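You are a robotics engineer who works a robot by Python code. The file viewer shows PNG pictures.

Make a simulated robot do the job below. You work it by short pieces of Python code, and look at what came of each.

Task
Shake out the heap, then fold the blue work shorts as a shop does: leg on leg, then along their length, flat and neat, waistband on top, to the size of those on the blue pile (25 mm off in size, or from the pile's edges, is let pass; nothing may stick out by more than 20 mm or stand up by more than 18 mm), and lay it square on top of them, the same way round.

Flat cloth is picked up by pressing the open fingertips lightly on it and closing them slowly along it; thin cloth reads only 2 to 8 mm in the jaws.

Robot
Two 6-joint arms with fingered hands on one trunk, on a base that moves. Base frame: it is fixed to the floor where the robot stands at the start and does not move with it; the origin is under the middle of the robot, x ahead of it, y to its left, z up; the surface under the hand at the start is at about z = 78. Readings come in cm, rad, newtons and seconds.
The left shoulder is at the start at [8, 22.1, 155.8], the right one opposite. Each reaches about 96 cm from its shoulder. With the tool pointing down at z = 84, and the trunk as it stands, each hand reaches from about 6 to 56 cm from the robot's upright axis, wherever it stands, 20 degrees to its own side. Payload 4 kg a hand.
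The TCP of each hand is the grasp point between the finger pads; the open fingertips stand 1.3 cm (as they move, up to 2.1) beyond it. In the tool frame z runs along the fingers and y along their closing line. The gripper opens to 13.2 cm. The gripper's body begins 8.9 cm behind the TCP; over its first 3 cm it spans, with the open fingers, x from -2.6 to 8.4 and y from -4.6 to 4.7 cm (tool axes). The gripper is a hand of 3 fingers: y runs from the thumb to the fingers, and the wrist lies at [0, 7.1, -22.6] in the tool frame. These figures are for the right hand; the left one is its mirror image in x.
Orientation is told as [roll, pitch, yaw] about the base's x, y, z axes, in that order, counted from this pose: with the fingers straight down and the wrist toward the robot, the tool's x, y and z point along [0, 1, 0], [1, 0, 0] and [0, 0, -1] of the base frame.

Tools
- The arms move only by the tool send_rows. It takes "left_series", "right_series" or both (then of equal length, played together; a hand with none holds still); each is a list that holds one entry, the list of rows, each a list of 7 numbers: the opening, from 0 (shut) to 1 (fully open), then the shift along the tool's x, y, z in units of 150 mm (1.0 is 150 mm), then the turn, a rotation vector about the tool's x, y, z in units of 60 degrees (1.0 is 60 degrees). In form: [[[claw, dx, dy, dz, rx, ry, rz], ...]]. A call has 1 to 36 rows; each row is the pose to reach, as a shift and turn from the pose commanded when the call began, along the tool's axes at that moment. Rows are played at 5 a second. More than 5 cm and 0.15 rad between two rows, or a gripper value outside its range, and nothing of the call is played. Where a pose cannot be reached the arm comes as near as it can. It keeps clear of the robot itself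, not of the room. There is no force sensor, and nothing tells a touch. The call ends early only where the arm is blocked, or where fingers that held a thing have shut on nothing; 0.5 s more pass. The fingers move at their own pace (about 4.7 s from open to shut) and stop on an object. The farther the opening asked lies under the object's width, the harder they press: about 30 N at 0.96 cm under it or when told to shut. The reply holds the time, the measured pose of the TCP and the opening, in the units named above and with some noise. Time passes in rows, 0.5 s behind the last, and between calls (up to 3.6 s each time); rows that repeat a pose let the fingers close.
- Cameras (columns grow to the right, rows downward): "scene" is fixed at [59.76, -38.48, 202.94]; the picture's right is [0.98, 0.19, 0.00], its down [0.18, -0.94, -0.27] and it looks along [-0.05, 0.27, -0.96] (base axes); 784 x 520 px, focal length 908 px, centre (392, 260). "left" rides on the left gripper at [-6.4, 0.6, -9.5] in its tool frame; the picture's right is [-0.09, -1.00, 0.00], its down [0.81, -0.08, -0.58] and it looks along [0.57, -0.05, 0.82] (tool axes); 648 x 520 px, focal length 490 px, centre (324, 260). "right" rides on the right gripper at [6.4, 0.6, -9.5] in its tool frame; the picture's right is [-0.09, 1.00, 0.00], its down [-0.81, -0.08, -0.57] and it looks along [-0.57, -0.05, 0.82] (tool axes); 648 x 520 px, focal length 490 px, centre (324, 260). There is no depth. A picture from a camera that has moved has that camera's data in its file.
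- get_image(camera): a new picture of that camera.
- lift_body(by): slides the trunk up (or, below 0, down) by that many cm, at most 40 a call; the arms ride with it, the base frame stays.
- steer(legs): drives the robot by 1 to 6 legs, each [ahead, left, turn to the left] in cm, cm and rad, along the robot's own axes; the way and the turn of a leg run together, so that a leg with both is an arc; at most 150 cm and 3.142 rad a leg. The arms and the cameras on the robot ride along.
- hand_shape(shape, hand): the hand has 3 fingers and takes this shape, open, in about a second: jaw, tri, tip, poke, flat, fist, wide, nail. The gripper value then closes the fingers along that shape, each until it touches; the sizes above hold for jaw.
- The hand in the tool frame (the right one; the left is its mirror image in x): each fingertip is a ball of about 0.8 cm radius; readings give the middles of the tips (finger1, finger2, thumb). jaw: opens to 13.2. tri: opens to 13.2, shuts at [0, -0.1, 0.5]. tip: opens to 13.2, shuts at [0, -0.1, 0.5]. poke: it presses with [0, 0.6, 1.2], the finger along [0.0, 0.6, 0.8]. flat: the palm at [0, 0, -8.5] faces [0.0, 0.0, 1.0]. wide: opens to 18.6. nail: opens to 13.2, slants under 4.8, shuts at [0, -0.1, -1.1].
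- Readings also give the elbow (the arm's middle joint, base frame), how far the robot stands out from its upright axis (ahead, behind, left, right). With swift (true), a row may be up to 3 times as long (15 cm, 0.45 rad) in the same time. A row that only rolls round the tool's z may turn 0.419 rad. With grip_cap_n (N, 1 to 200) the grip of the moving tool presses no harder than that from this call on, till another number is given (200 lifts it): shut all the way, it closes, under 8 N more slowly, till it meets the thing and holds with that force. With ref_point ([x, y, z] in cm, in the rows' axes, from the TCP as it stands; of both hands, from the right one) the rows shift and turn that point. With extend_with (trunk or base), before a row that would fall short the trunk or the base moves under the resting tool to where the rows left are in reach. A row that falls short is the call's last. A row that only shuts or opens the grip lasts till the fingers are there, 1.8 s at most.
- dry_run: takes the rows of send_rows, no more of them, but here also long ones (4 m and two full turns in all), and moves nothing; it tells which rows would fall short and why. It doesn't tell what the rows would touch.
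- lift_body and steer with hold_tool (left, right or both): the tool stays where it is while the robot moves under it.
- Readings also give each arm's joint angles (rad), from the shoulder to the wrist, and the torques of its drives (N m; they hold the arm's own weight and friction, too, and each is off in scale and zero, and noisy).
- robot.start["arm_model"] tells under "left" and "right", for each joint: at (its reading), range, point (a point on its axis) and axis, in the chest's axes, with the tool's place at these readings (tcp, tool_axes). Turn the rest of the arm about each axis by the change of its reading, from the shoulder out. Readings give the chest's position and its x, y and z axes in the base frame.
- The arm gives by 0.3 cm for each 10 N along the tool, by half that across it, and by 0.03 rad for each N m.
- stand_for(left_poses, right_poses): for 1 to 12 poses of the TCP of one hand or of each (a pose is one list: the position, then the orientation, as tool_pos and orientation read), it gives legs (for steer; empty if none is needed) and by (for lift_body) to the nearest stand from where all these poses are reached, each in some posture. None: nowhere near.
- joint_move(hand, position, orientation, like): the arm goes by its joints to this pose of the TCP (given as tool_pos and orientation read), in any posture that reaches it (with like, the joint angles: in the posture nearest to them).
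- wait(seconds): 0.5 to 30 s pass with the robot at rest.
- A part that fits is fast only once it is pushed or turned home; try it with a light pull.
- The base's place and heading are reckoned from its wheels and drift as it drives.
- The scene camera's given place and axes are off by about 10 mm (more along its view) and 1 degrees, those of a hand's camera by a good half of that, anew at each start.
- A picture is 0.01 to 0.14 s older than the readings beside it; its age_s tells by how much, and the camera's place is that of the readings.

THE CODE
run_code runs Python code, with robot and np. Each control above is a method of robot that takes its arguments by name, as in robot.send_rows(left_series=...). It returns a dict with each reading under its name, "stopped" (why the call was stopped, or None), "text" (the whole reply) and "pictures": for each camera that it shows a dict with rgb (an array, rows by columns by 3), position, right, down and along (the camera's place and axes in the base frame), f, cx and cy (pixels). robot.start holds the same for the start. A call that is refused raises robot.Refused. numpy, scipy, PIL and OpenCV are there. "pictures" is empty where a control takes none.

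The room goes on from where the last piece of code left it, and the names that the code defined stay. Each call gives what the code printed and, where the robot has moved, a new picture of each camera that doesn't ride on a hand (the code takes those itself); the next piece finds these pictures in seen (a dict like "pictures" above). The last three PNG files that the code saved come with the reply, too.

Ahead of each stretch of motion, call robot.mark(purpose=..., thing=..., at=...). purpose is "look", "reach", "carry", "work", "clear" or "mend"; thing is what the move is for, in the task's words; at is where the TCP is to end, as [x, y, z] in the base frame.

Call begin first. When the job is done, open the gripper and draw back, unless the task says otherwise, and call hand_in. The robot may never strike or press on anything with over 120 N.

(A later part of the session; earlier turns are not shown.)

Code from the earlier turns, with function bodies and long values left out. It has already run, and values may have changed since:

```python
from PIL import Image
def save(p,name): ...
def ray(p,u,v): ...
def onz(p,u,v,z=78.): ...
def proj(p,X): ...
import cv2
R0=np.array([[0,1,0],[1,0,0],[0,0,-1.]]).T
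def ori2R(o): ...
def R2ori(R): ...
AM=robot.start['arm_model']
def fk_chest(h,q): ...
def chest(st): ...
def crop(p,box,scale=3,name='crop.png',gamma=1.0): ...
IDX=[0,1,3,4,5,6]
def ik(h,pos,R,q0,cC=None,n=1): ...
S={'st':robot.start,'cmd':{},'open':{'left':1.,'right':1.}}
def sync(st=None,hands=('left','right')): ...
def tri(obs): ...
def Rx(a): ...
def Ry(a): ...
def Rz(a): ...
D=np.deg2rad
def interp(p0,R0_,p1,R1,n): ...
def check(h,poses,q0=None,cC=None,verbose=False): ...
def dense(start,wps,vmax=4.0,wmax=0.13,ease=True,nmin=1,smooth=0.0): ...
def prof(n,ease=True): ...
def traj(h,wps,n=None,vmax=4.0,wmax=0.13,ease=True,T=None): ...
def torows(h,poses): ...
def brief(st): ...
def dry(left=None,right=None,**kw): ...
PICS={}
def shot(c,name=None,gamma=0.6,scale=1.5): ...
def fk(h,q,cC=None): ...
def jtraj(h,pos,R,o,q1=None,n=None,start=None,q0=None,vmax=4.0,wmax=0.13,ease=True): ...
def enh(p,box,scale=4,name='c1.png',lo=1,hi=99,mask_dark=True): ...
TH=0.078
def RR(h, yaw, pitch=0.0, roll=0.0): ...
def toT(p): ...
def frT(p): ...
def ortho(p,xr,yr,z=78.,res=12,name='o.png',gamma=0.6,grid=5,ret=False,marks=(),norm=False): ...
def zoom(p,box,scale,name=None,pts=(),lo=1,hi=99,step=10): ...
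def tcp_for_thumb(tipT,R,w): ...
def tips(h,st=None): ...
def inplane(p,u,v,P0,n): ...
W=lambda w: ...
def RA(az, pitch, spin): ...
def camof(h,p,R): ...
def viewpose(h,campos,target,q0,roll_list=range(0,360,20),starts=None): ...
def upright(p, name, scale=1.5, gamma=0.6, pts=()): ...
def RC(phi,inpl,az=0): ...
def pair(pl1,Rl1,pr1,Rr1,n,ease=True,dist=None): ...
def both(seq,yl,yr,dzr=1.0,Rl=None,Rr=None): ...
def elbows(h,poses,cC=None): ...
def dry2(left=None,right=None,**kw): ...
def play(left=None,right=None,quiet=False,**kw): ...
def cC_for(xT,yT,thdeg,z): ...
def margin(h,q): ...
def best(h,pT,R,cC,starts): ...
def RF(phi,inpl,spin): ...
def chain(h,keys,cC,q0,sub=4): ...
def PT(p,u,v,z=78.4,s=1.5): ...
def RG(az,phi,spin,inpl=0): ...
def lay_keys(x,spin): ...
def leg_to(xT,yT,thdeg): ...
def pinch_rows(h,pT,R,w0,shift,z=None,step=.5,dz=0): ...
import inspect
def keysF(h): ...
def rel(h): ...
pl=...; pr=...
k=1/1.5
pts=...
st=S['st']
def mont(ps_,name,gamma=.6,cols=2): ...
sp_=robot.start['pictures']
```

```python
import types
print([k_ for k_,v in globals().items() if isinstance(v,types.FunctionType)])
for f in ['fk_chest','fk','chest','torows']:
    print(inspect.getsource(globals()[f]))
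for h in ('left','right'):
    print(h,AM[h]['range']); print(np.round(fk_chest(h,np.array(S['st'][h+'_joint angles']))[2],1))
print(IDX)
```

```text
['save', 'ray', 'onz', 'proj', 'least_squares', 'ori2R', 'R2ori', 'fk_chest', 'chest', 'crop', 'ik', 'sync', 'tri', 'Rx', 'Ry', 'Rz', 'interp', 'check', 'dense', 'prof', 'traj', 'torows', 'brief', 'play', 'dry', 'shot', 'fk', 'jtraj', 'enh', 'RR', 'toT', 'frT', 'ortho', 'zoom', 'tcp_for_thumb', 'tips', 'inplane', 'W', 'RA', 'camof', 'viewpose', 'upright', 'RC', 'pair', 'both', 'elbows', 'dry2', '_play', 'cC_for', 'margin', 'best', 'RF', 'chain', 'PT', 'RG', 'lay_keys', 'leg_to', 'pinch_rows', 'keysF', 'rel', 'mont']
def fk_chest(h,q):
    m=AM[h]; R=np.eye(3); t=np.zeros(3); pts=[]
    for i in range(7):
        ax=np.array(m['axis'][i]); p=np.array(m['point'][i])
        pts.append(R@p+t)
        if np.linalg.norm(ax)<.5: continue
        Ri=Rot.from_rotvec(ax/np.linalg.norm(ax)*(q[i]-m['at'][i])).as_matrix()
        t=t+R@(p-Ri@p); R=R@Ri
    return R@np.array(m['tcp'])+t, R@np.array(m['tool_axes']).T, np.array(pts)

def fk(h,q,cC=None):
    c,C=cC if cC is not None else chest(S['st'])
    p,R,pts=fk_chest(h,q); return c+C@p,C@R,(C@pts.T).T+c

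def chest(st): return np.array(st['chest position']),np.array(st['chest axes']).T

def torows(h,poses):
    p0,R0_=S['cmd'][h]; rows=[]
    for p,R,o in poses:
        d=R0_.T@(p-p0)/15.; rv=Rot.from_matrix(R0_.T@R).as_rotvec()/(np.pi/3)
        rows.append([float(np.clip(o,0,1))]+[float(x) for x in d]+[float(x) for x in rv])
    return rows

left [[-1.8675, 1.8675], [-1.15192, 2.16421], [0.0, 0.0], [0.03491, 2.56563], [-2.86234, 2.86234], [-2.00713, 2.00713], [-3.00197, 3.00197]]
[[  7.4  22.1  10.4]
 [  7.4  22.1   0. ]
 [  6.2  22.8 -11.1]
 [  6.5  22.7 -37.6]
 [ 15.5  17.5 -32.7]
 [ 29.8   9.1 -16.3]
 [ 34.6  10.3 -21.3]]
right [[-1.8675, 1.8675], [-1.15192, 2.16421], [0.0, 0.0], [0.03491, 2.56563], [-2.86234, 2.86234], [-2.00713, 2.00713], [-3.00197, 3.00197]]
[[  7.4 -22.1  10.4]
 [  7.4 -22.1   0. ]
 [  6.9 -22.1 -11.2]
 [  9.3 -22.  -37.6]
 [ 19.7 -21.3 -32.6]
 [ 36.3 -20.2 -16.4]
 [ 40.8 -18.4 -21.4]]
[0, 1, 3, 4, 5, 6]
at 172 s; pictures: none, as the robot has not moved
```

```python
def caps(h,q,cC):
    p,R,P=fk(h,q,cC); sx=1 if h=='right' else -1
    T=lambda v:p+R@np.array(v,float)
    return [(P[1],P[3],5.5),(P[3],P[4],5.5),(P[4],P[5],4.0),(P[5],P[6],5.8),(P[6],T([0,0,-10]),4.2),(T([0,0,-10]),T([0,0,-3]),3.2),(T([0,0,-10]),T([7*sx,.6,-10]),2.2)]
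def segd(a,b,c,d):
    t=np.linspace(0,1,9)[:,None]; A=a+(b-a)*t; v=d-c
    s_=np.clip((A-c)@v/(v@v+1e-9),0,1)[:,None]
    return np.linalg.norm(A-(c+s_*v),axis=1).min()
def armd(ql,qr,cC):
    return min(segd(a,b,c,d)-r1-r2 for a,b,r1 in caps('left',ql,cC) for c,d,r2 in caps('right',qr,cC))
st=S['st']; ql0=np.array(st['left_joint angles']); qr0=np.array(st['right_joint angles'])
print('now',armd(ql0,qr0,chest(st)))
cC=chest(st)
# pinch A postures from the present stand
for pit in (-10,-25,-35):
    ql,e1=ik('left',frT([44,-36,79.7]),RF(pit,0,-177),ql0); qr,e2=ik('right',frT([44,-54,79.7]),RF(pit,0,-170),qr0)
    print(pit,np.round(ql,2),round(e1,2),np.round(qr,2),round(e2,2),round(armd(ql,qr,cC),1))
res=[]
for by in (-52,-48):
 for bx in (-3,-8):
  for hd in (0,12,24,36):
   for cz in (146,152,158):
    for xo in (0,5):
     for yend,tilt in ((-36,20),(-40,10)):
        cC=cC_for(bx,by,hd,cz); out={}
        for h,x,sp,q0 in (('left',24.8+xo,-87,[-.3,.3,0,2.0,.5,-1.6,-1.4]),('right',42.8+xo,-80,[.6,.4,0,1.8,0,-1.4,2.2])):
            keys=[([x,yend+32,109],RG(90,0,sp-90)),([x,yend+16,96],RG(90,tilt/2,sp-90)),([x,yend,81.5],RG(90,tilt,sp-90))]
            out[h]=chain(h,keys,cC,q0,sub=1)
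        m=min(out['left'][0],out['right'][0])
        d=min(armd(a,b,cC) for a,b in zip(out['left'][1],out['right'][1]))
        res.append((round(m,2),round(d,1),bx,by,hd,cz,xo,yend,tilt,out))
res.sort(key=lambda r:-min(r[0]*20,r[1]))
for r_ in res[:15]: print(r_[:9])
for h in ('left','right'): print(np.round(res[0][9][h][1],2))
```

```text
now 17.803661089667187
-10 [-0.41  0.01  0.    1.72 -0.33 -1.33 -2.45] 0.0 [-0.25  0.07  0.    1.65  0.1  -1.21  3.  ] 0.12 6.8
-25 [-0.33  0.15  0.    1.56 -0.16 -1.5  -2.56] 0.0 [-0.24  0.24  0.    1.44  0.12 -1.42  3.  ] 0.46 6.9
-35 [-0.28  0.24  0.    1.4  -0.07 -1.59 -2.6 ] 0.0 [-0.24  0.36  0.    1.24  0.13 -1.52  3.  ] 0.65 6.9
(np.float64(0.25), np.float64(3.1), -3, -52, 24, 158, 0, -36, 20)
(np.float64(0.28), np.float64(2.3), -3, -52, 36, 158, 0, -36, 20)
(np.float64(0.27), np.float64(2.1), -3, -52, 24, 158, 0, -40, 10)
(np.float64(0.17), np.float64(2.1), -3, -48, 12, 158, 5, -40, 10)
(np.float64(0.17), np.float64(2.1), -8, -48, 12, 158, 0, -40, 10)
(np.float64(0.23), np.float64(2.0), -3, -48, 24, 158, 0, -36, 20)
(np.float64(0.29), np.float64(1.9), -3, -52, 24, 158, 5, -40, 10)
(np.float64(0.29), np.float64(1.9), -8, -52, 24, 158, 0, -40, 10)
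(np.float64(0.17), np.float64(1.6), -3, -48, 12, 158, 0, -40, 10)
(np.float64(0.07), np.float64(2.8), -3, -52, 12, 158, 0, -40, 10)
(np.float64(0.07), np.float64(2.9), -3, -48, 12, 158, 0, -36, 20)
(np.float64(0.3), np.float64(1.4), -3, -52, 36, 158, 0, -40, 10)
(np.float64(0.08), np.float64(1.2), -3, -52, 24, 152, 0, -36, 20)
(np.float64(0.06), np.float64(0.9), -3, -52, 12, 152, 0, -40, 10)
(np.float64(0.11), np.float64(0.9), -3, -52, 36, 158, 5, -40, 10)
[[ 0.11 -0.05  0.    2.06 -0.61 -1.63 -2.21]
 [-0.5  -0.22  0.    1.79 -0.87 -1.67 -1.48]
 [-1.05  0.17  0.    0.84 -0.76 -1.76 -0.72]]
[[-0.67  0.9   0.    0.6   0.5  -0.98  2.31]
 [-0.47  0.31  0.    1.18  0.75 -0.96  2.  ]
 [-0.13  0.13  0.    0.89  1.27 -0.98  1.16]]
at 172 s; pictures: none, as the robot has not moved
```

```python
mont([PICS['r2'],PICS['r28'],PICS['r33'],PICS['l17']],'m1.png')
mont([PICS['l3'],PICS['r16'],PICS['l13'],PICS['l18']],'m2.png')
for n_ in ['r','p','l','r1','r2']:
    p_=globals()[n_]; print(n_,toT(p_['position']),Rz(-TH)@np.array(p_['along']))
```

```text
r [ 59.21 -20.49 103.81] [-0.1  -0.57 -0.82]
p [ 36.38 -24.68 109.55] [ 0.14 -0.57 -0.81]
l [ 61.8   11.01 103.68] [-0.01  0.58 -0.82]
r1 [ 48.59 -33.09 130.58] [ 0.05  0.01 -1.  ]
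r2 [ 49.53 -62.68 130.56] [ 0.05  0.01 -1.  ]
at 172 s; pictures: m1.png, m2.png
```

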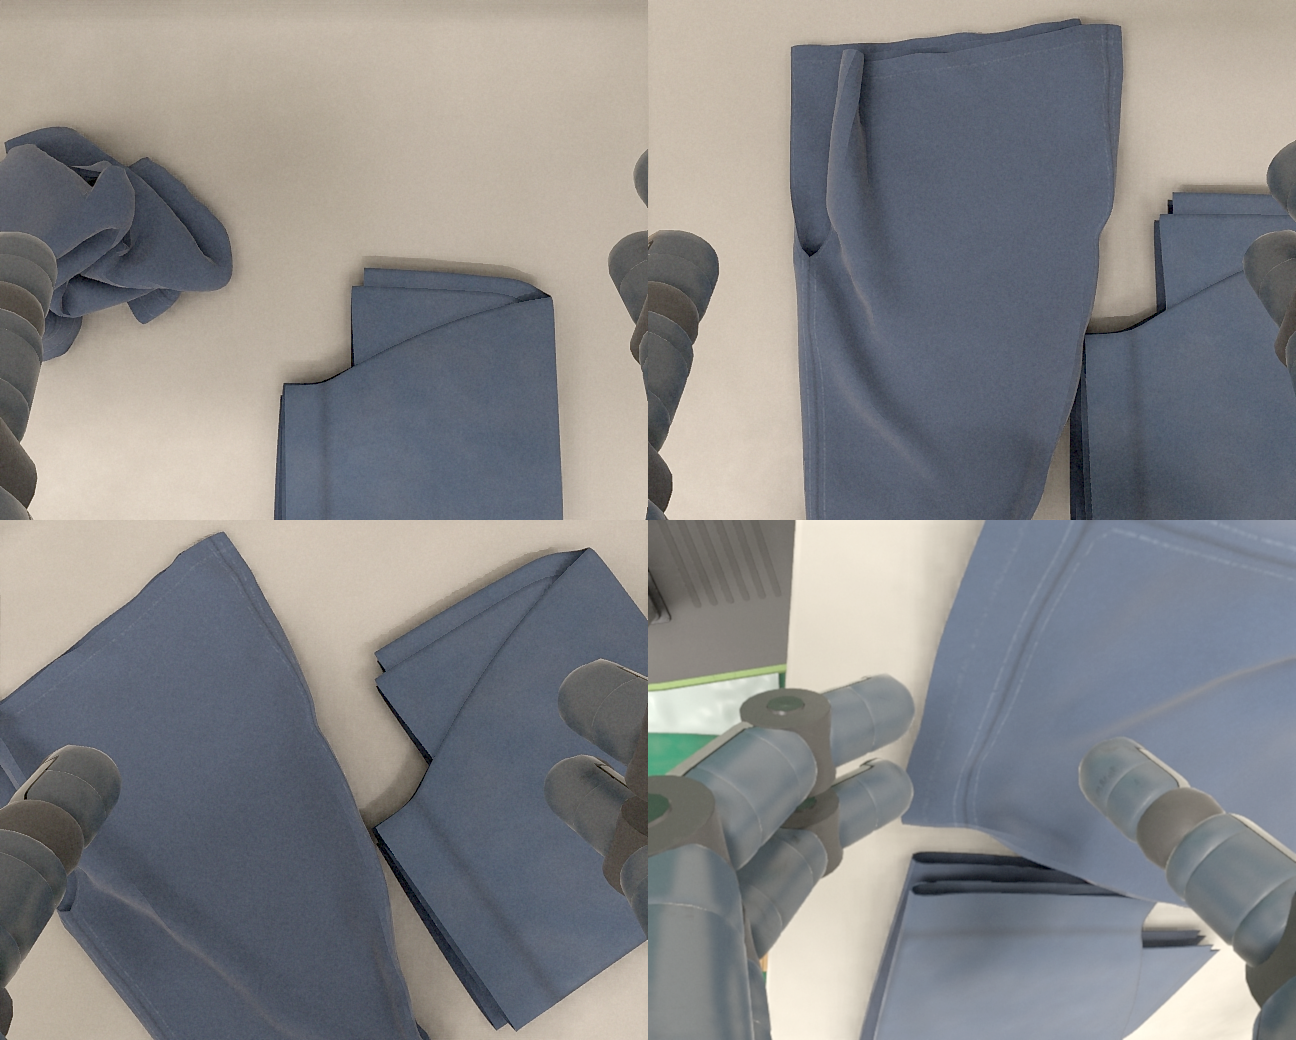

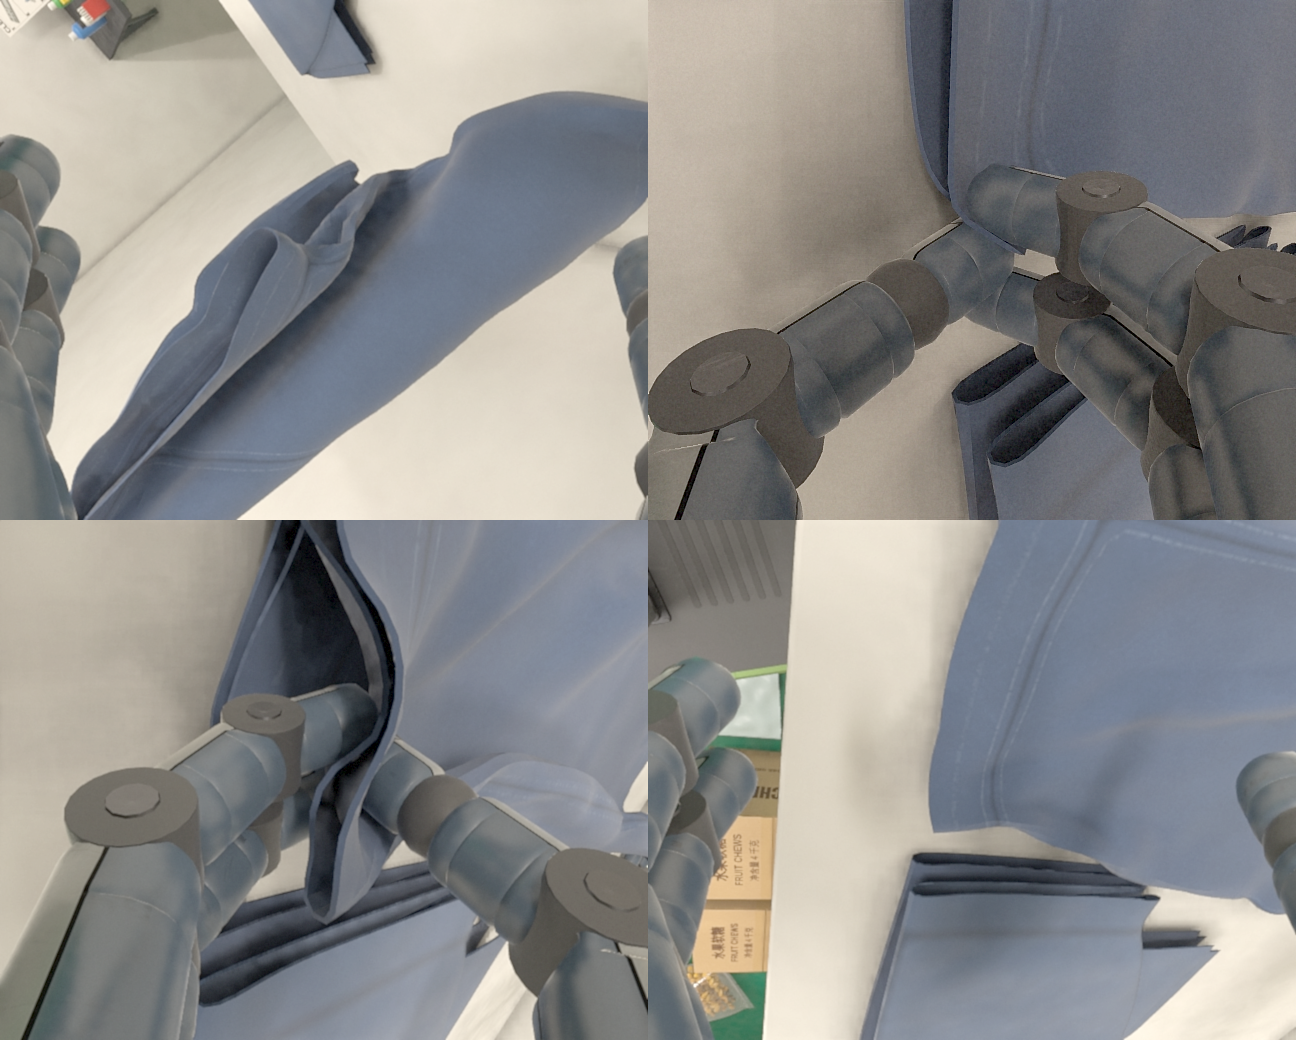

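```python
def RP(spin,a): return Rz(TH+D(spin))@Ry(D(a))@R0
def balls(ref,spin,st_,zt,sf,zf):
    """thumb ball at signed distance st_ and finger balls at sf along the closing direction (thumb->fingers) from ref (x,y in T)"""
    u=np.array([np.cos(D(spin)),np.sin(D(spin)),0.])
    t=np.r_[ref,0]+u*st_+[0,0,zt]; f=np.r_[ref,0]+u*sf+[0,0,zf]
    d=np.linalg.norm(f-t); a=-np.degrees(np.arctan2(zf-zt,sf-st_))-np.degrees(.08/d)
    R=RP(spin,a); w=d-1.7
    p=frT(t)-R@np.array([0,-(w/2+.9),.42])
    return p,R,w
PA={'left':((47.3,-35.9),-177),'right':((47.8,-53.0),-165)}
rows={}
for h in PA:
    ref,sp=PA[h]
    p,R,w=balls(ref,sp,-2.4,78.85,5.0,80.05); print(h,toT(p),w)
    rows[h]=traj(h,[(p+[0,0,8],R,W(w+.6)),(p+[0,0,2.5],R,W(w)),(p,R,W(w))],n=12,T=[5,2,2])
    print(check(h,rows[h]))
robot.mark(purpose='reach',thing='blue work shorts (folded edge, to turn the waistband on top)',at=list(map(float,frT([46.3,-44.5,79.9]))))
if dry2(rows['left'],rows['right']):
    play(rows['left'],rows['right'])
    print(tips('left')); print(tips('right'))
    pl=shot('left','l1'); pr=shot('right','r1')
```

```text
left [ 46.03 -35.97  79.91] 5.79666592559652
(array([-0.38,  0.05,  0.  ,  1.69, -0.32, -1.31, -2.48]), np.float64(0.0), np.float64(0.11))
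right [ 46.57 -53.33  79.91] 5.796665925596529
(array([-0.28,  0.14,  0.  ,  1.58,  0.11, -1.2 ,  2.93]), np.float64(0.0), np.float64(0.12))
t 174.7 stopped None base [-0.01, -33.8, -0.142] chest z 138.69
  left [48.63, -32.36, 80.11] [0.0, -0.171, -3.012] w 5.78 q [-0.39  0.04  0.    1.71 -0.32 -1.32 -2.48]
  right [50.58, -49.6, 80.04] [-0.002, -0.164, -2.803] w 5.78 q [-0.28  0.12  0.    1.61  0.11 -1.2   2.94]
[[ 42.11 -35.03  80.19]
 [ 42.2  -37.44  80.2 ]
 [ 49.65 -35.86  79.06]]
[[ 43.24 -55.55  80.16]
 [ 42.72 -53.17  80.2 ]
 [ 50.12 -52.4   79.11]]
at 175 s; pictures: scene, l1.png, r1.png
```

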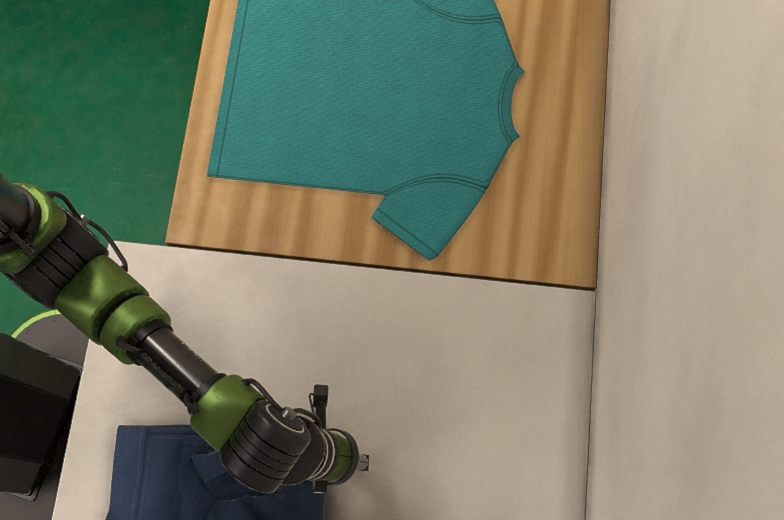

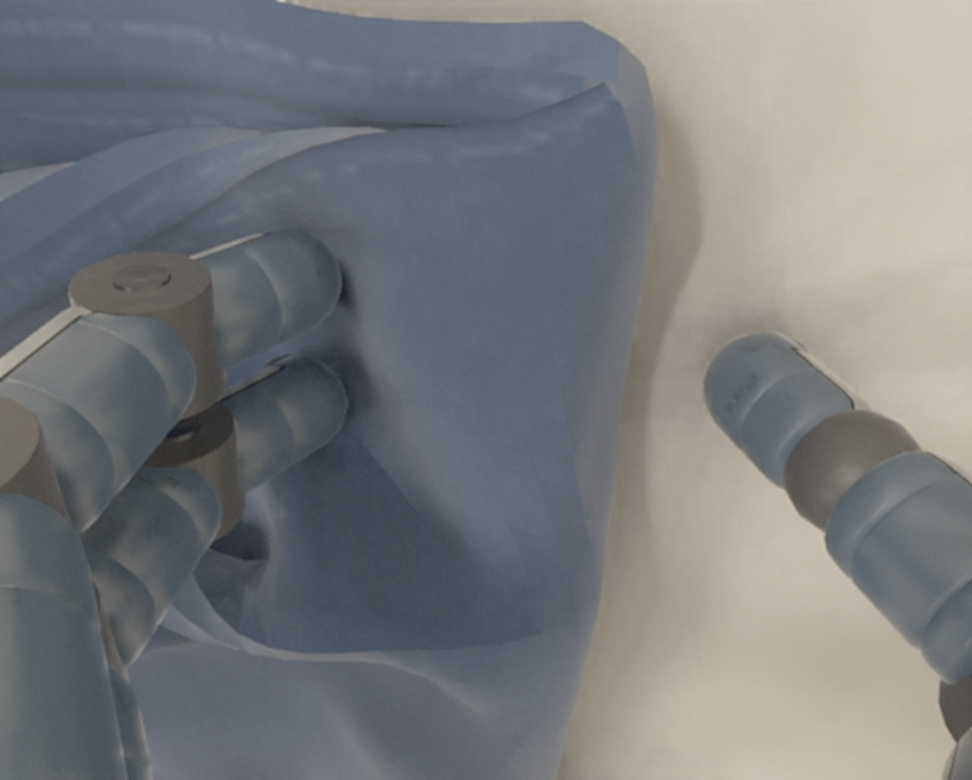

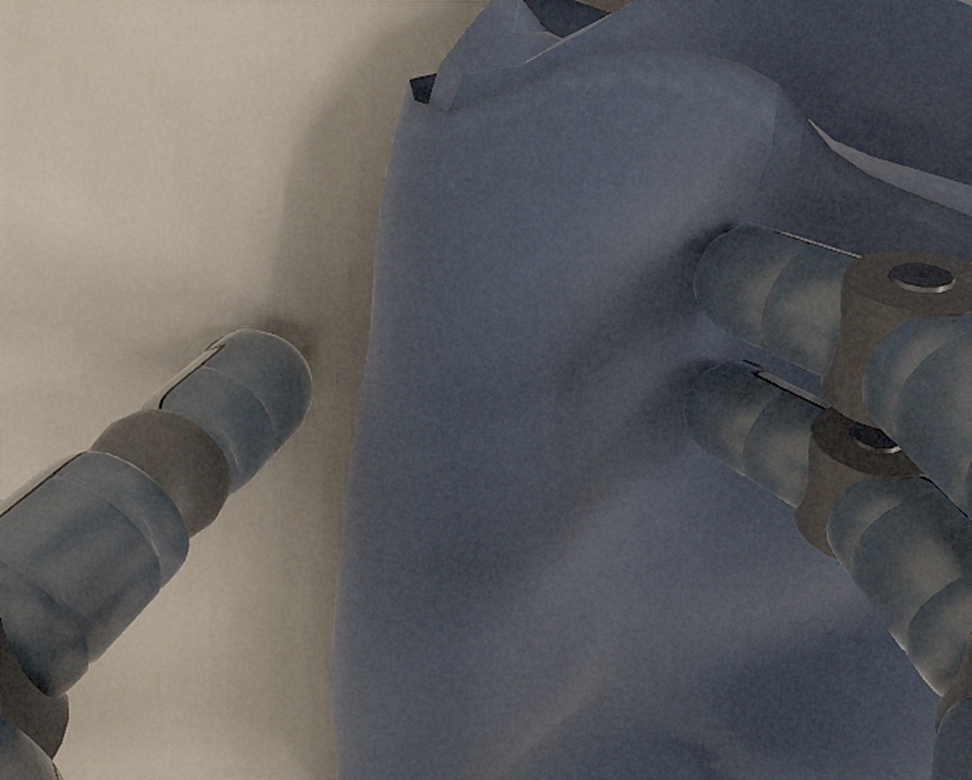

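```python
rows={}
for h in PA:
    ref,sp=PA[h]; rr=[]
    for i,f in enumerate(np.linspace(0,1,10)[1:]):
        p,R,w=balls(ref,sp,-2.4+4.0*f,78.68,5.0-.55*f,79.85+.05*f); rr.append((p,R,W(w)))
    rr+=[(p,R,0.)]*2; rows[h]=rr; print(h,toT(p),w,check(h,rr))
robot.mark(purpose='reach',thing='blue work shorts (pinch the folded edge)',at=list(map(float,frT([44.5,-44.8,79.8]))))
if dry2(rows['left'],rows['right']):
    play(rows['left'],rows['right'])
    print(tips('left')); print(tips('right')); print(S['st']['left_fingertips'],S['st']['right_fingertips'])
    pl=shot('left','l1'); pr=shot('right','r1')
```

```text
left [ 44.42 -36.05  79.73] 1.4001451578917978 (array([-0.32,  0.15,  0.  ,  1.56, -0.15, -1.49, -2.56]), np.float64(0.0), np.float64(0.04))
right [ 45.02 -53.75  79.73] 1.400145157891801 (array([-0.3 ,  0.26,  0.  ,  1.41,  0.05, -1.41,  2.96]), np.float64(0.0), np.float64(0.05))
t 177.8 stopped None base [-0.01, -33.8, -0.142] chest z 138.68
  left [47.1, -32.53, 79.89] [-0.003, -0.428, -3.011] w 1.7 q [-0.32  0.13  0.    1.59 -0.15 -1.5  -2.56]
  right [49.12, -50.02, 79.93] [-0.002, -0.431, -2.805] w 1.74 q [-0.3   0.25  0.    1.44  0.05 -1.42  2.97]
[[ 43.05 -34.93  80.1 ]
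 [ 43.13 -37.42  80.08]
 [ 45.08 -36.08  79.73]]
[[ 44.2  -55.23  80.18]
 [ 43.43 -52.88  80.03]
 [ 45.92 -53.48  79.69]]
[[-1.24, 1.28, 0.36], [1.25, 1.32, 0.39], [0.01, -0.66, -0.13]] [[1.26, 1.23, 0.29], [-1.21, 1.29, 0.49], [0.01, -0.89, -0.15]]
at 178 s; pictures: scene, l1.png, r1.png
```

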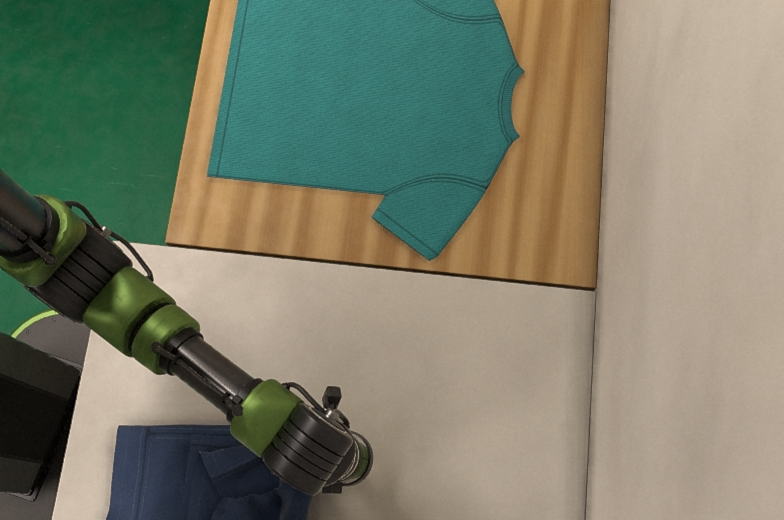

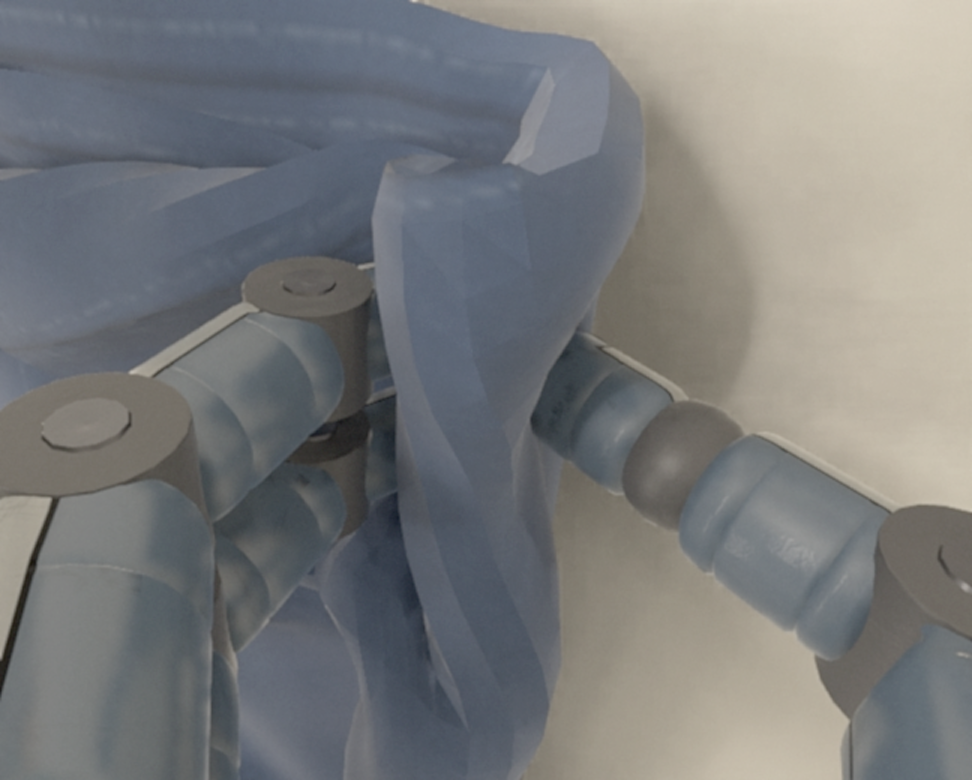

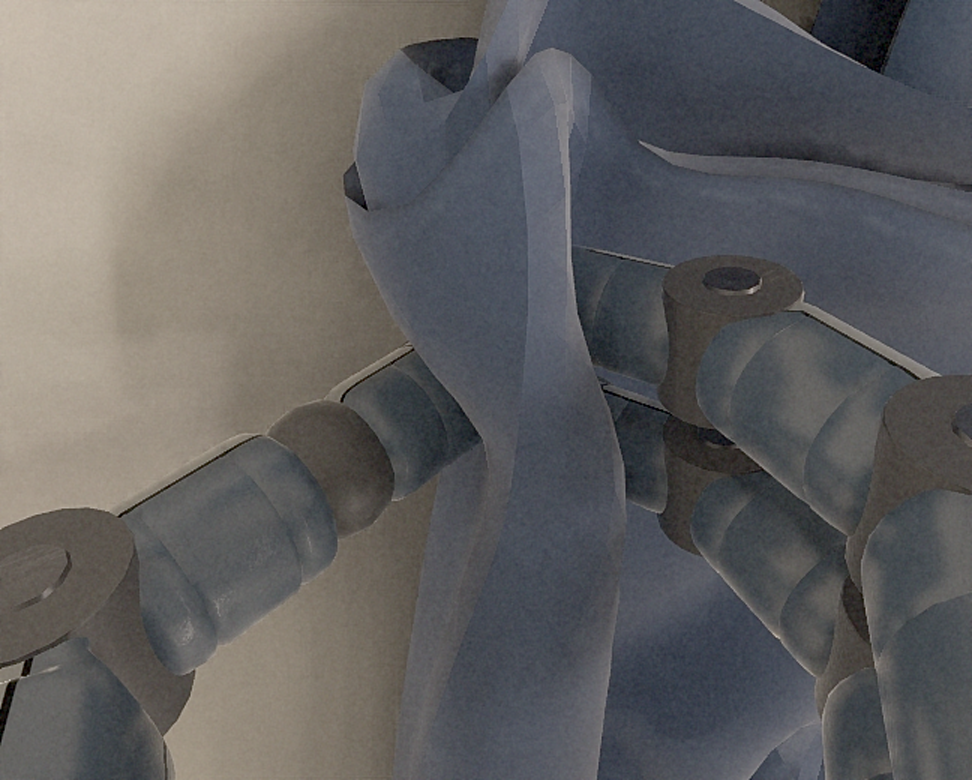

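```python
robot.mark(purpose='work',thing='blue work shorts (lift to turn the waistband on top)',at=list(map(float,frT([39.5,-44.8,89.5]))))
L=traj('left',[(frT([43.8,-36.05,82.5]),RP(-177,-21),0.),(frT([39.2,-35.9,89.8]),RP(-177,-4),0.)],n=7)
Rr_=traj('right',[(frT([44.4,-53.75,82.5]),RP(-165,-21),0.),(frT([39.8,-53.85,89.8]),RP(-166,-4),0.)],n=7)
print(check('left',L),check('right',Rr_))
if dry2(L,Rr_):
    play(L,Rr_)
    print(S['st']['left_fingertips'],S['st']['right_fingertips'])
    ps=shot('scene','s1'); pl=shot('left','l1'); pr=shot('right','r1')
```

```text
(array([-0.54, -0.09,  0.  ,  2.12, -0.44, -1.57, -2.44]), np.float64(0.0), np.float64(0.12)) (array([-0.27, -0.05,  0.  ,  2.08,  0.11, -1.41,  2.97]), np.float64(0.0), np.float64(0.14))
t 179.7 stopped None base [-0.01, -33.8, -0.142] chest z 138.68
  left [41.75, -32.84, 89.92] [0.002, -0.066, -3.012] w 1.54 q [-0.55 -0.1   0.    2.14 -0.44 -1.57 -2.43]
  right [43.85, -50.55, 89.83] [-0.002, -0.068, -2.817] w 1.63 q [-0.27 -0.06  0.    2.1   0.11 -1.41  2.97]
[[-1.18, 1.08, 0.43], [1.25, 1.32, 0.39], [0.04, -0.75, -0.02]] [[1.21, 1.08, 0.23], [-1.21, 1.29, 0.49], [-0.01, -0.86, -0.01]]
at 180 s; pictures: scene, s1.png, l1.png, r1.png
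```

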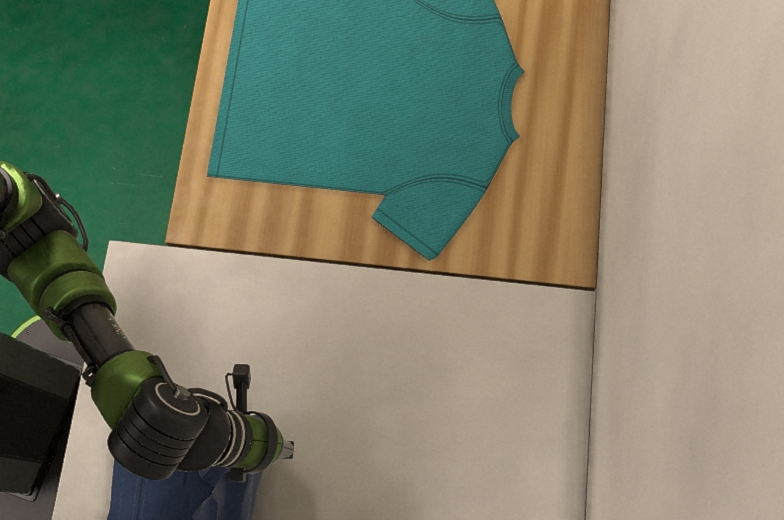

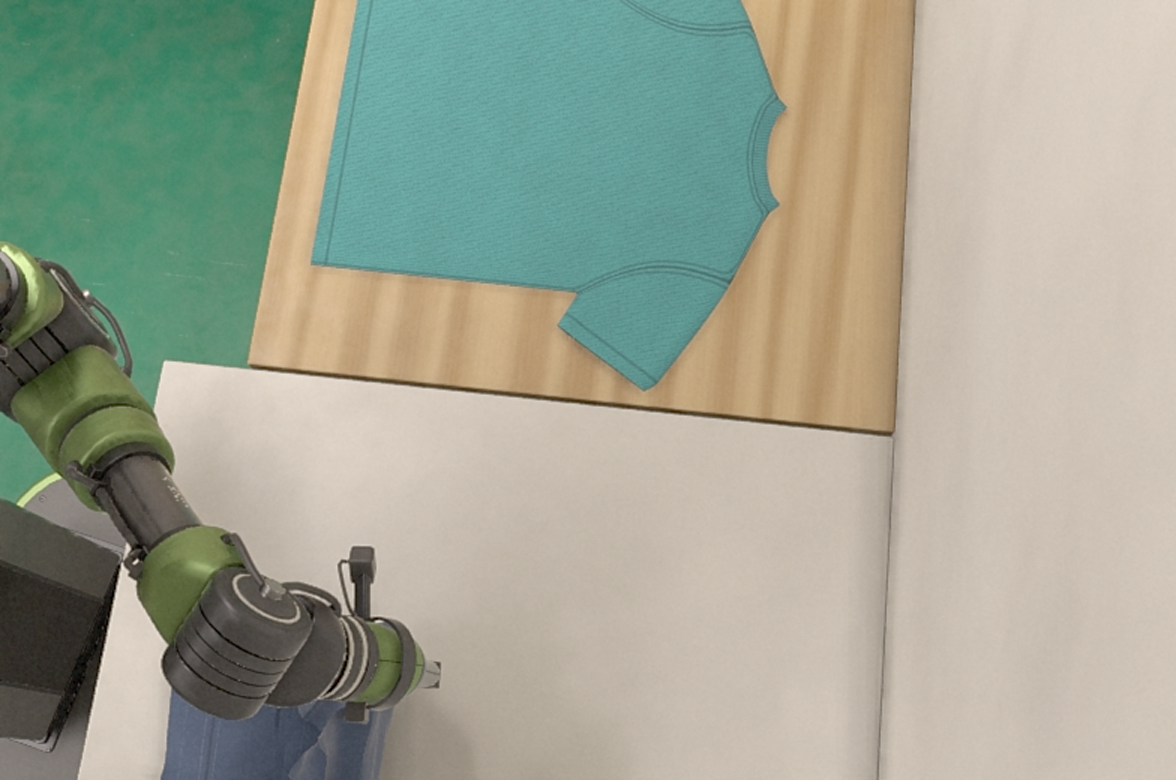

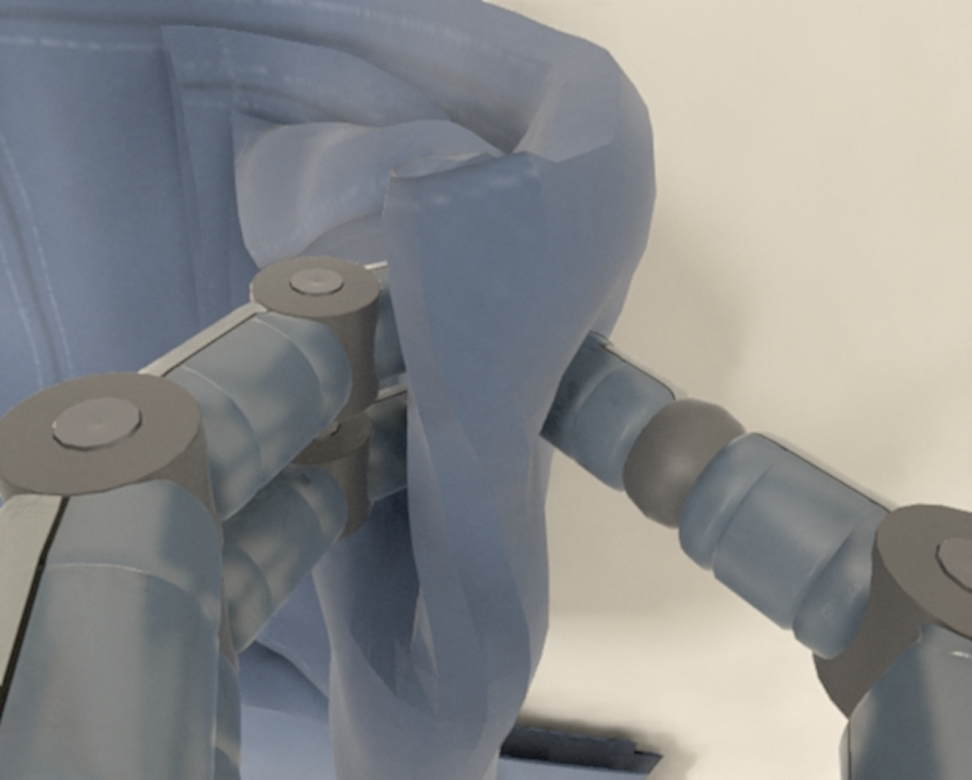

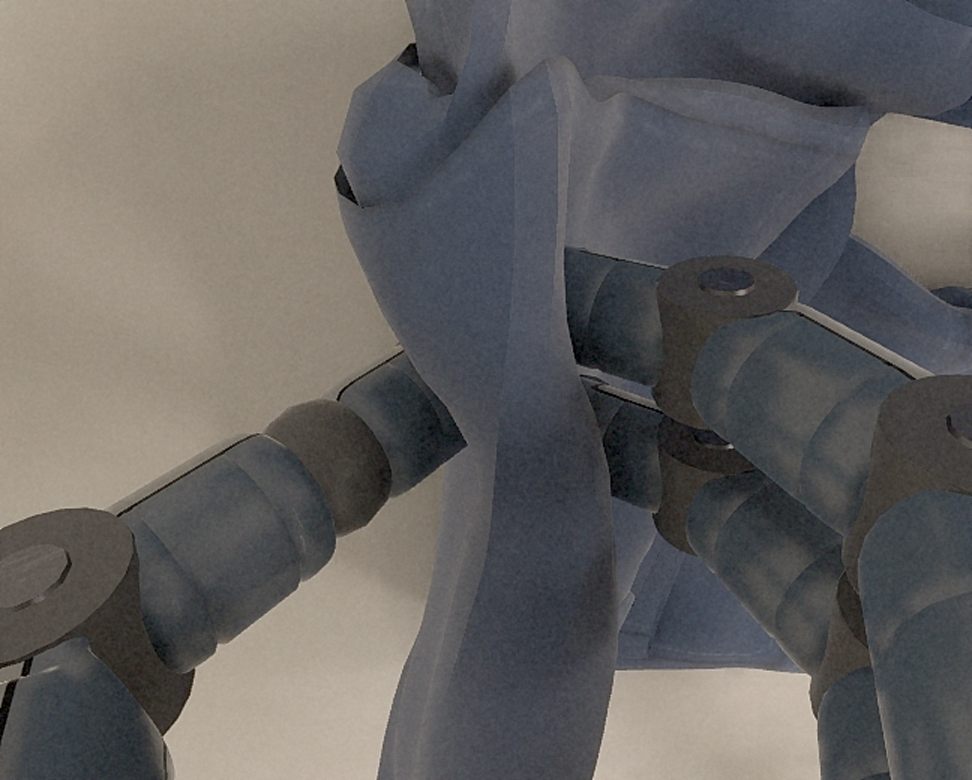

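```python
robot.mark(purpose='work',thing='blue work shorts (lift to turn the waistband on top)',at=list(map(float,frT([39.5,-44.8,109.4]))))
st=robot.lift_body(by=19.6); sync(st); brief(st)
print(S['st']['left_fingertips'],S['st']['right_fingertips'])
ps=shot('scene','s1'); pl=shot('left','l1'); pr=shot('right','r1')
```

```text
t 182.9 stopped None base [-0.01, -33.8, -0.142] chest z 158.29
  left [41.8, -32.87, 109.47] [0.002, -0.068, -3.012] w 1.54 q [-0.55 -0.1   0.    2.13 -0.44 -1.57 -2.43]
  right [43.82, -50.59, 109.41] [-0.002, -0.07, -2.817] w 1.63 q [-0.27 -0.07  0.    2.1   0.11 -1.41  2.97]
[[-1.18, 1.08, 0.43], [1.25, 1.32, 0.39], [0.04, -0.75, -0.02]] [[1.21, 1.08, 0.23], [-1.21, 1.29, 0.49], [-0.01, -0.86, -0.01]]
at 184 s; pictures: scene, s1.png, l1.png, r1.png
```

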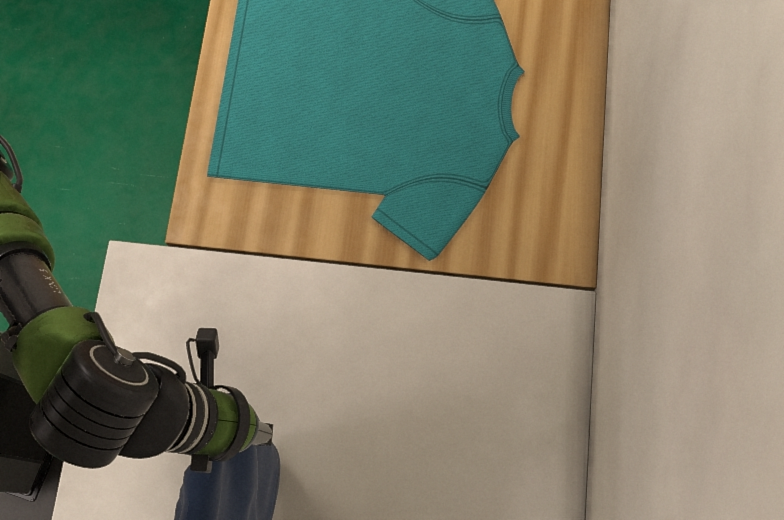

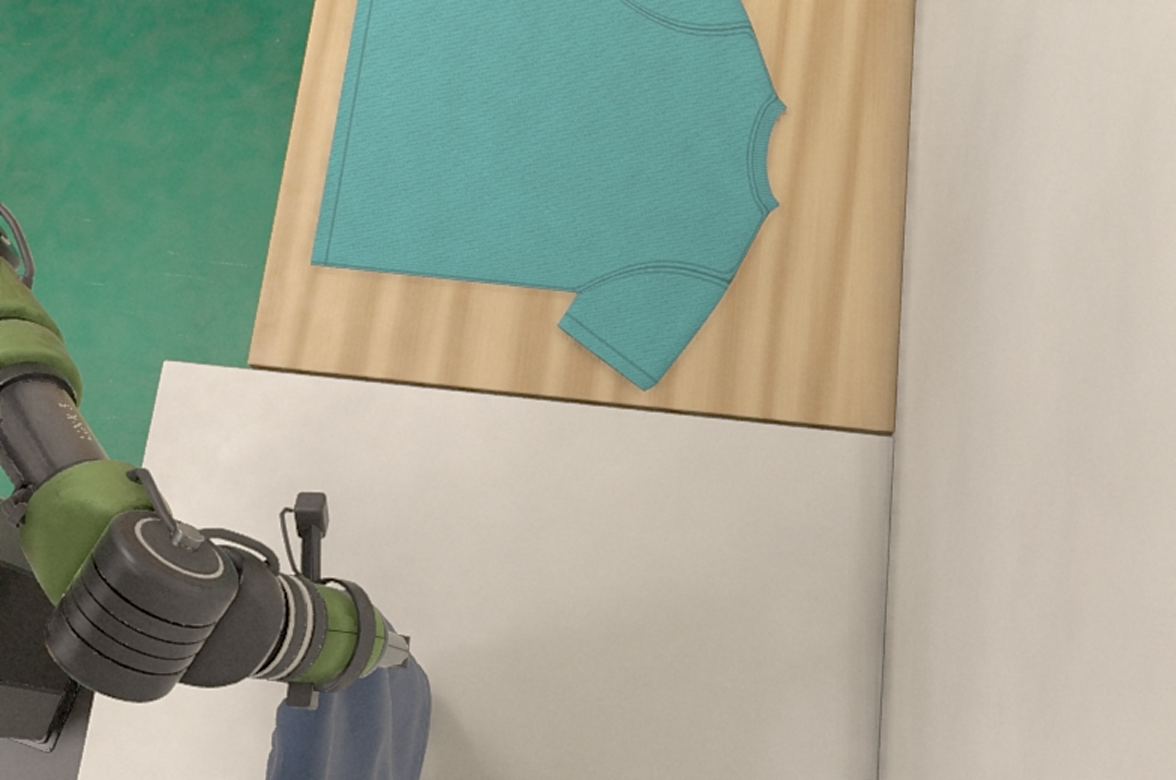

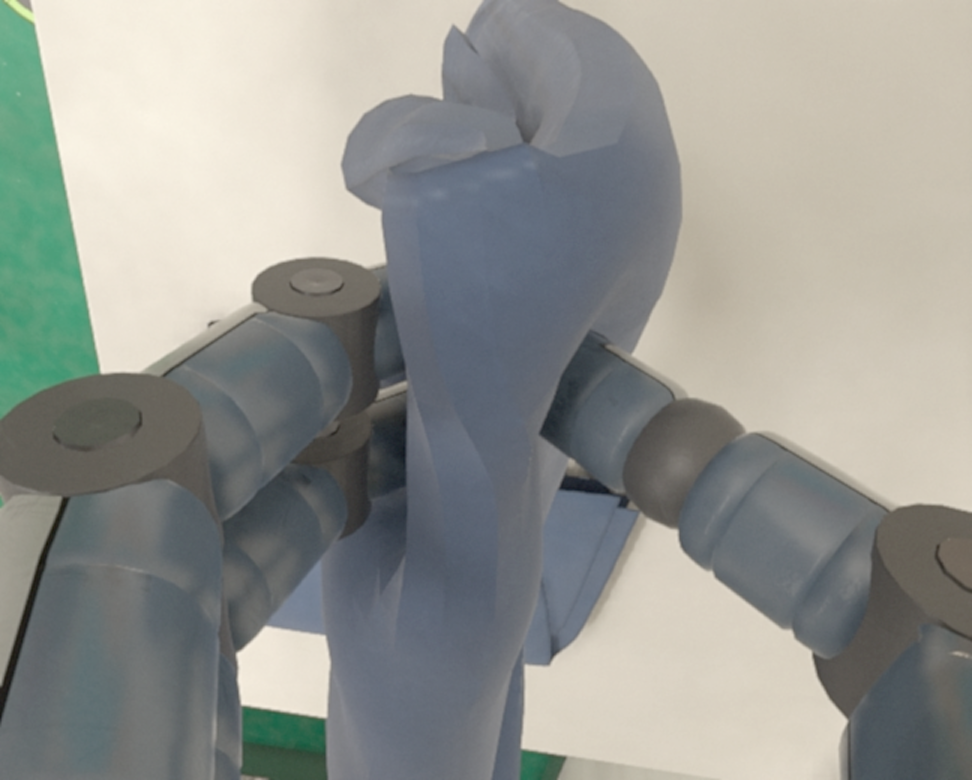

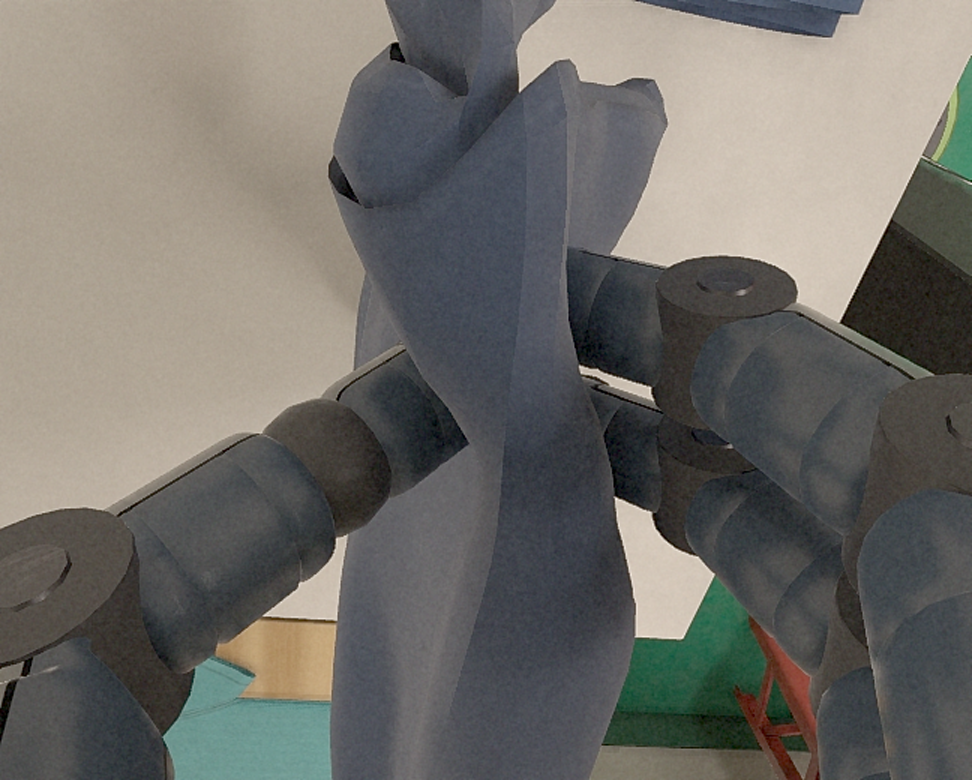

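```python
BX,BY,BH=-3,-48,23
cC=cC_for(BX,BY,BH,158.3); st=S['st']
def keysA(h,yend=-35):
    x,sp=(24.8,-87) if h=='left' else (42.8,-76)
    return [([x,yend+31,109.4],RG(90,0,sp-90)),([x,yend+28,106],RG(90,2,sp-90)),([x,yend+16,94.5],RG(90,9,sp-90)),([x,yend,81.6],RG(90,16,sp-90)),([x,yend-3,84],RG(90,12,sp-90))]
out={h:chain(h,keysA(h),cC,st[h+'_joint angles'],sub=3) for h in ('left','right')}
for h in out: print(h,out[h][0]); print(np.round(out[h][1],2))
print([round(armd(a,b,cC),1) for a,b in zip(out['left'][1],out['right'][1])])
print(leg_to(BX,BY,BH))
```

```text
left 0.1854863825007047
[[ 0.03 -0.11  0.    2.12 -0.65 -1.69 -2.14]
 [-0.08 -0.17  0.    2.07 -0.7  -1.65 -1.99]
 [-0.57 -0.21  0.    1.74 -0.84 -1.7  -1.39]
 [-1.08  0.17  0.    0.86 -0.69 -1.75 -0.7 ]
 [-1.11  0.13  0.    1.03 -0.63 -1.82 -0.75]]
right 0.5284513100064514
[[-0.64  0.75  0.    0.88  0.52 -1.14  2.27]
 [-0.61  0.63  0.    0.99  0.56 -1.13  2.22]
 [-0.45  0.28  0.    1.17  0.79 -1.02  1.89]
 [-0.1   0.11  0.    0.94  1.14 -1.05  1.19]
 [-0.06  0.03  0.    1.15  0.99 -1.13  1.35]]
[np.float64(6.9), np.float64(6.5), np.float64(4.7), np.float64(2.7), np.float64(0.9)]
[-1.6774354852468507, -14.443745981690551, 0.6214257279586958]
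at 184 s; pictures: none, as the robot has not moved
```

```python
robot.mark(purpose='carry',thing='blue work shorts (turn them the way the pile lies)',at=list(map(float,frT([33.8,-3.5,109.4]))))
st=robot.steer(legs=[leg_to(BX,BY,BH)]); sync(st); brief(st)
b=st['robot x, y, heading']; print(toT([b[0],b[1],0]),np.degrees(b[2]-TH))
print({h:toT(S['cmd'][h][0]) for h in ('left','right')})
kl,kr=keysA('left',-34.5),keysA('right',-34.5)
L,Rr_=pair(frT(kl[0][0]),kl[0][1],frT(kr[0][0]),kr[0][1],16)
print(check('left',L),check('right',Rr_),dry2(L,Rr_))
```

```text
t 186.8 stopped None base [1.07, -47.87, 0.473] chest z 158.29
  left [34.36, -23.52, 109.52] [0.0, -0.068, -2.403] w 1.52 q [-0.55 -0.1   0.    2.14 -0.44 -1.57 -2.43]
  right [46.18, -36.9, 109.42] [-0.002, -0.068, -2.21] w 1.62 q [-0.27 -0.07  0.    2.1   0.11 -1.41  2.97]
[ -2.66 -47.81   0.  ] 22.631832907667516
{'left': array([ 32.42, -26.13, 109.52]), 'right': array([ 43.16, -40.39, 109.42])}
(array([ 0.05, -0.1 ,  0.  ,  2.11, -0.64, -1.68, -2.15]), np.float64(0.0), np.float64(0.04)) (array([-0.65,  0.79,  0.  ,  0.81,  0.52, -1.12,  2.26]), np.float64(0.0), np.float64(0.14)) True
at 187 s; pictures: scene
```

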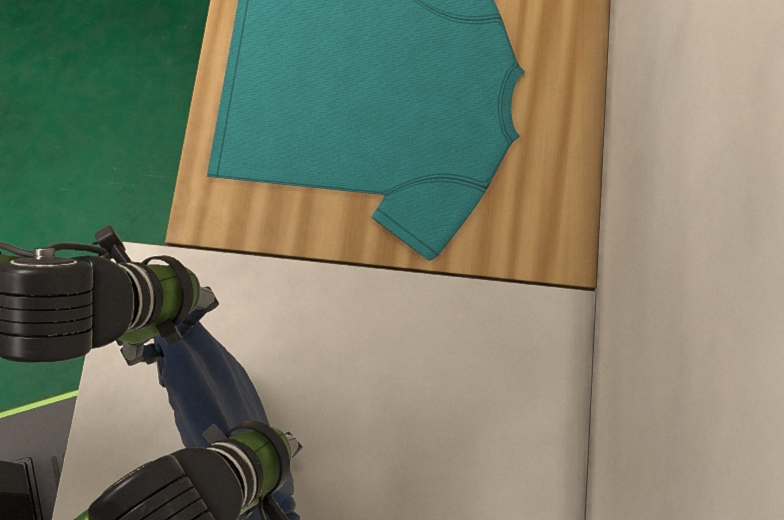

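```python
play(L,Rr_)
ps=shot('scene','s1'); pl=shot('left','l1'); pr=shot('right','r1')
```

```text
t 192.8 stopped None base [1.08, -47.88, 0.473] chest z 158.29
  left [24.97, -1.35, 109.32] [0.0, -0.002, -1.44] w 1.5 q [ 0.05 -0.11  0.    2.13 -0.64 -1.68 -2.15]
  right [42.77, -0.09, 109.26] [-0.004, -0.005, -1.248] w 1.62 q [-0.66  0.77  0.    0.86  0.51 -1.14  2.28]
at 194 s; pictures: scene, s1.png, l1.png, r1.png
```

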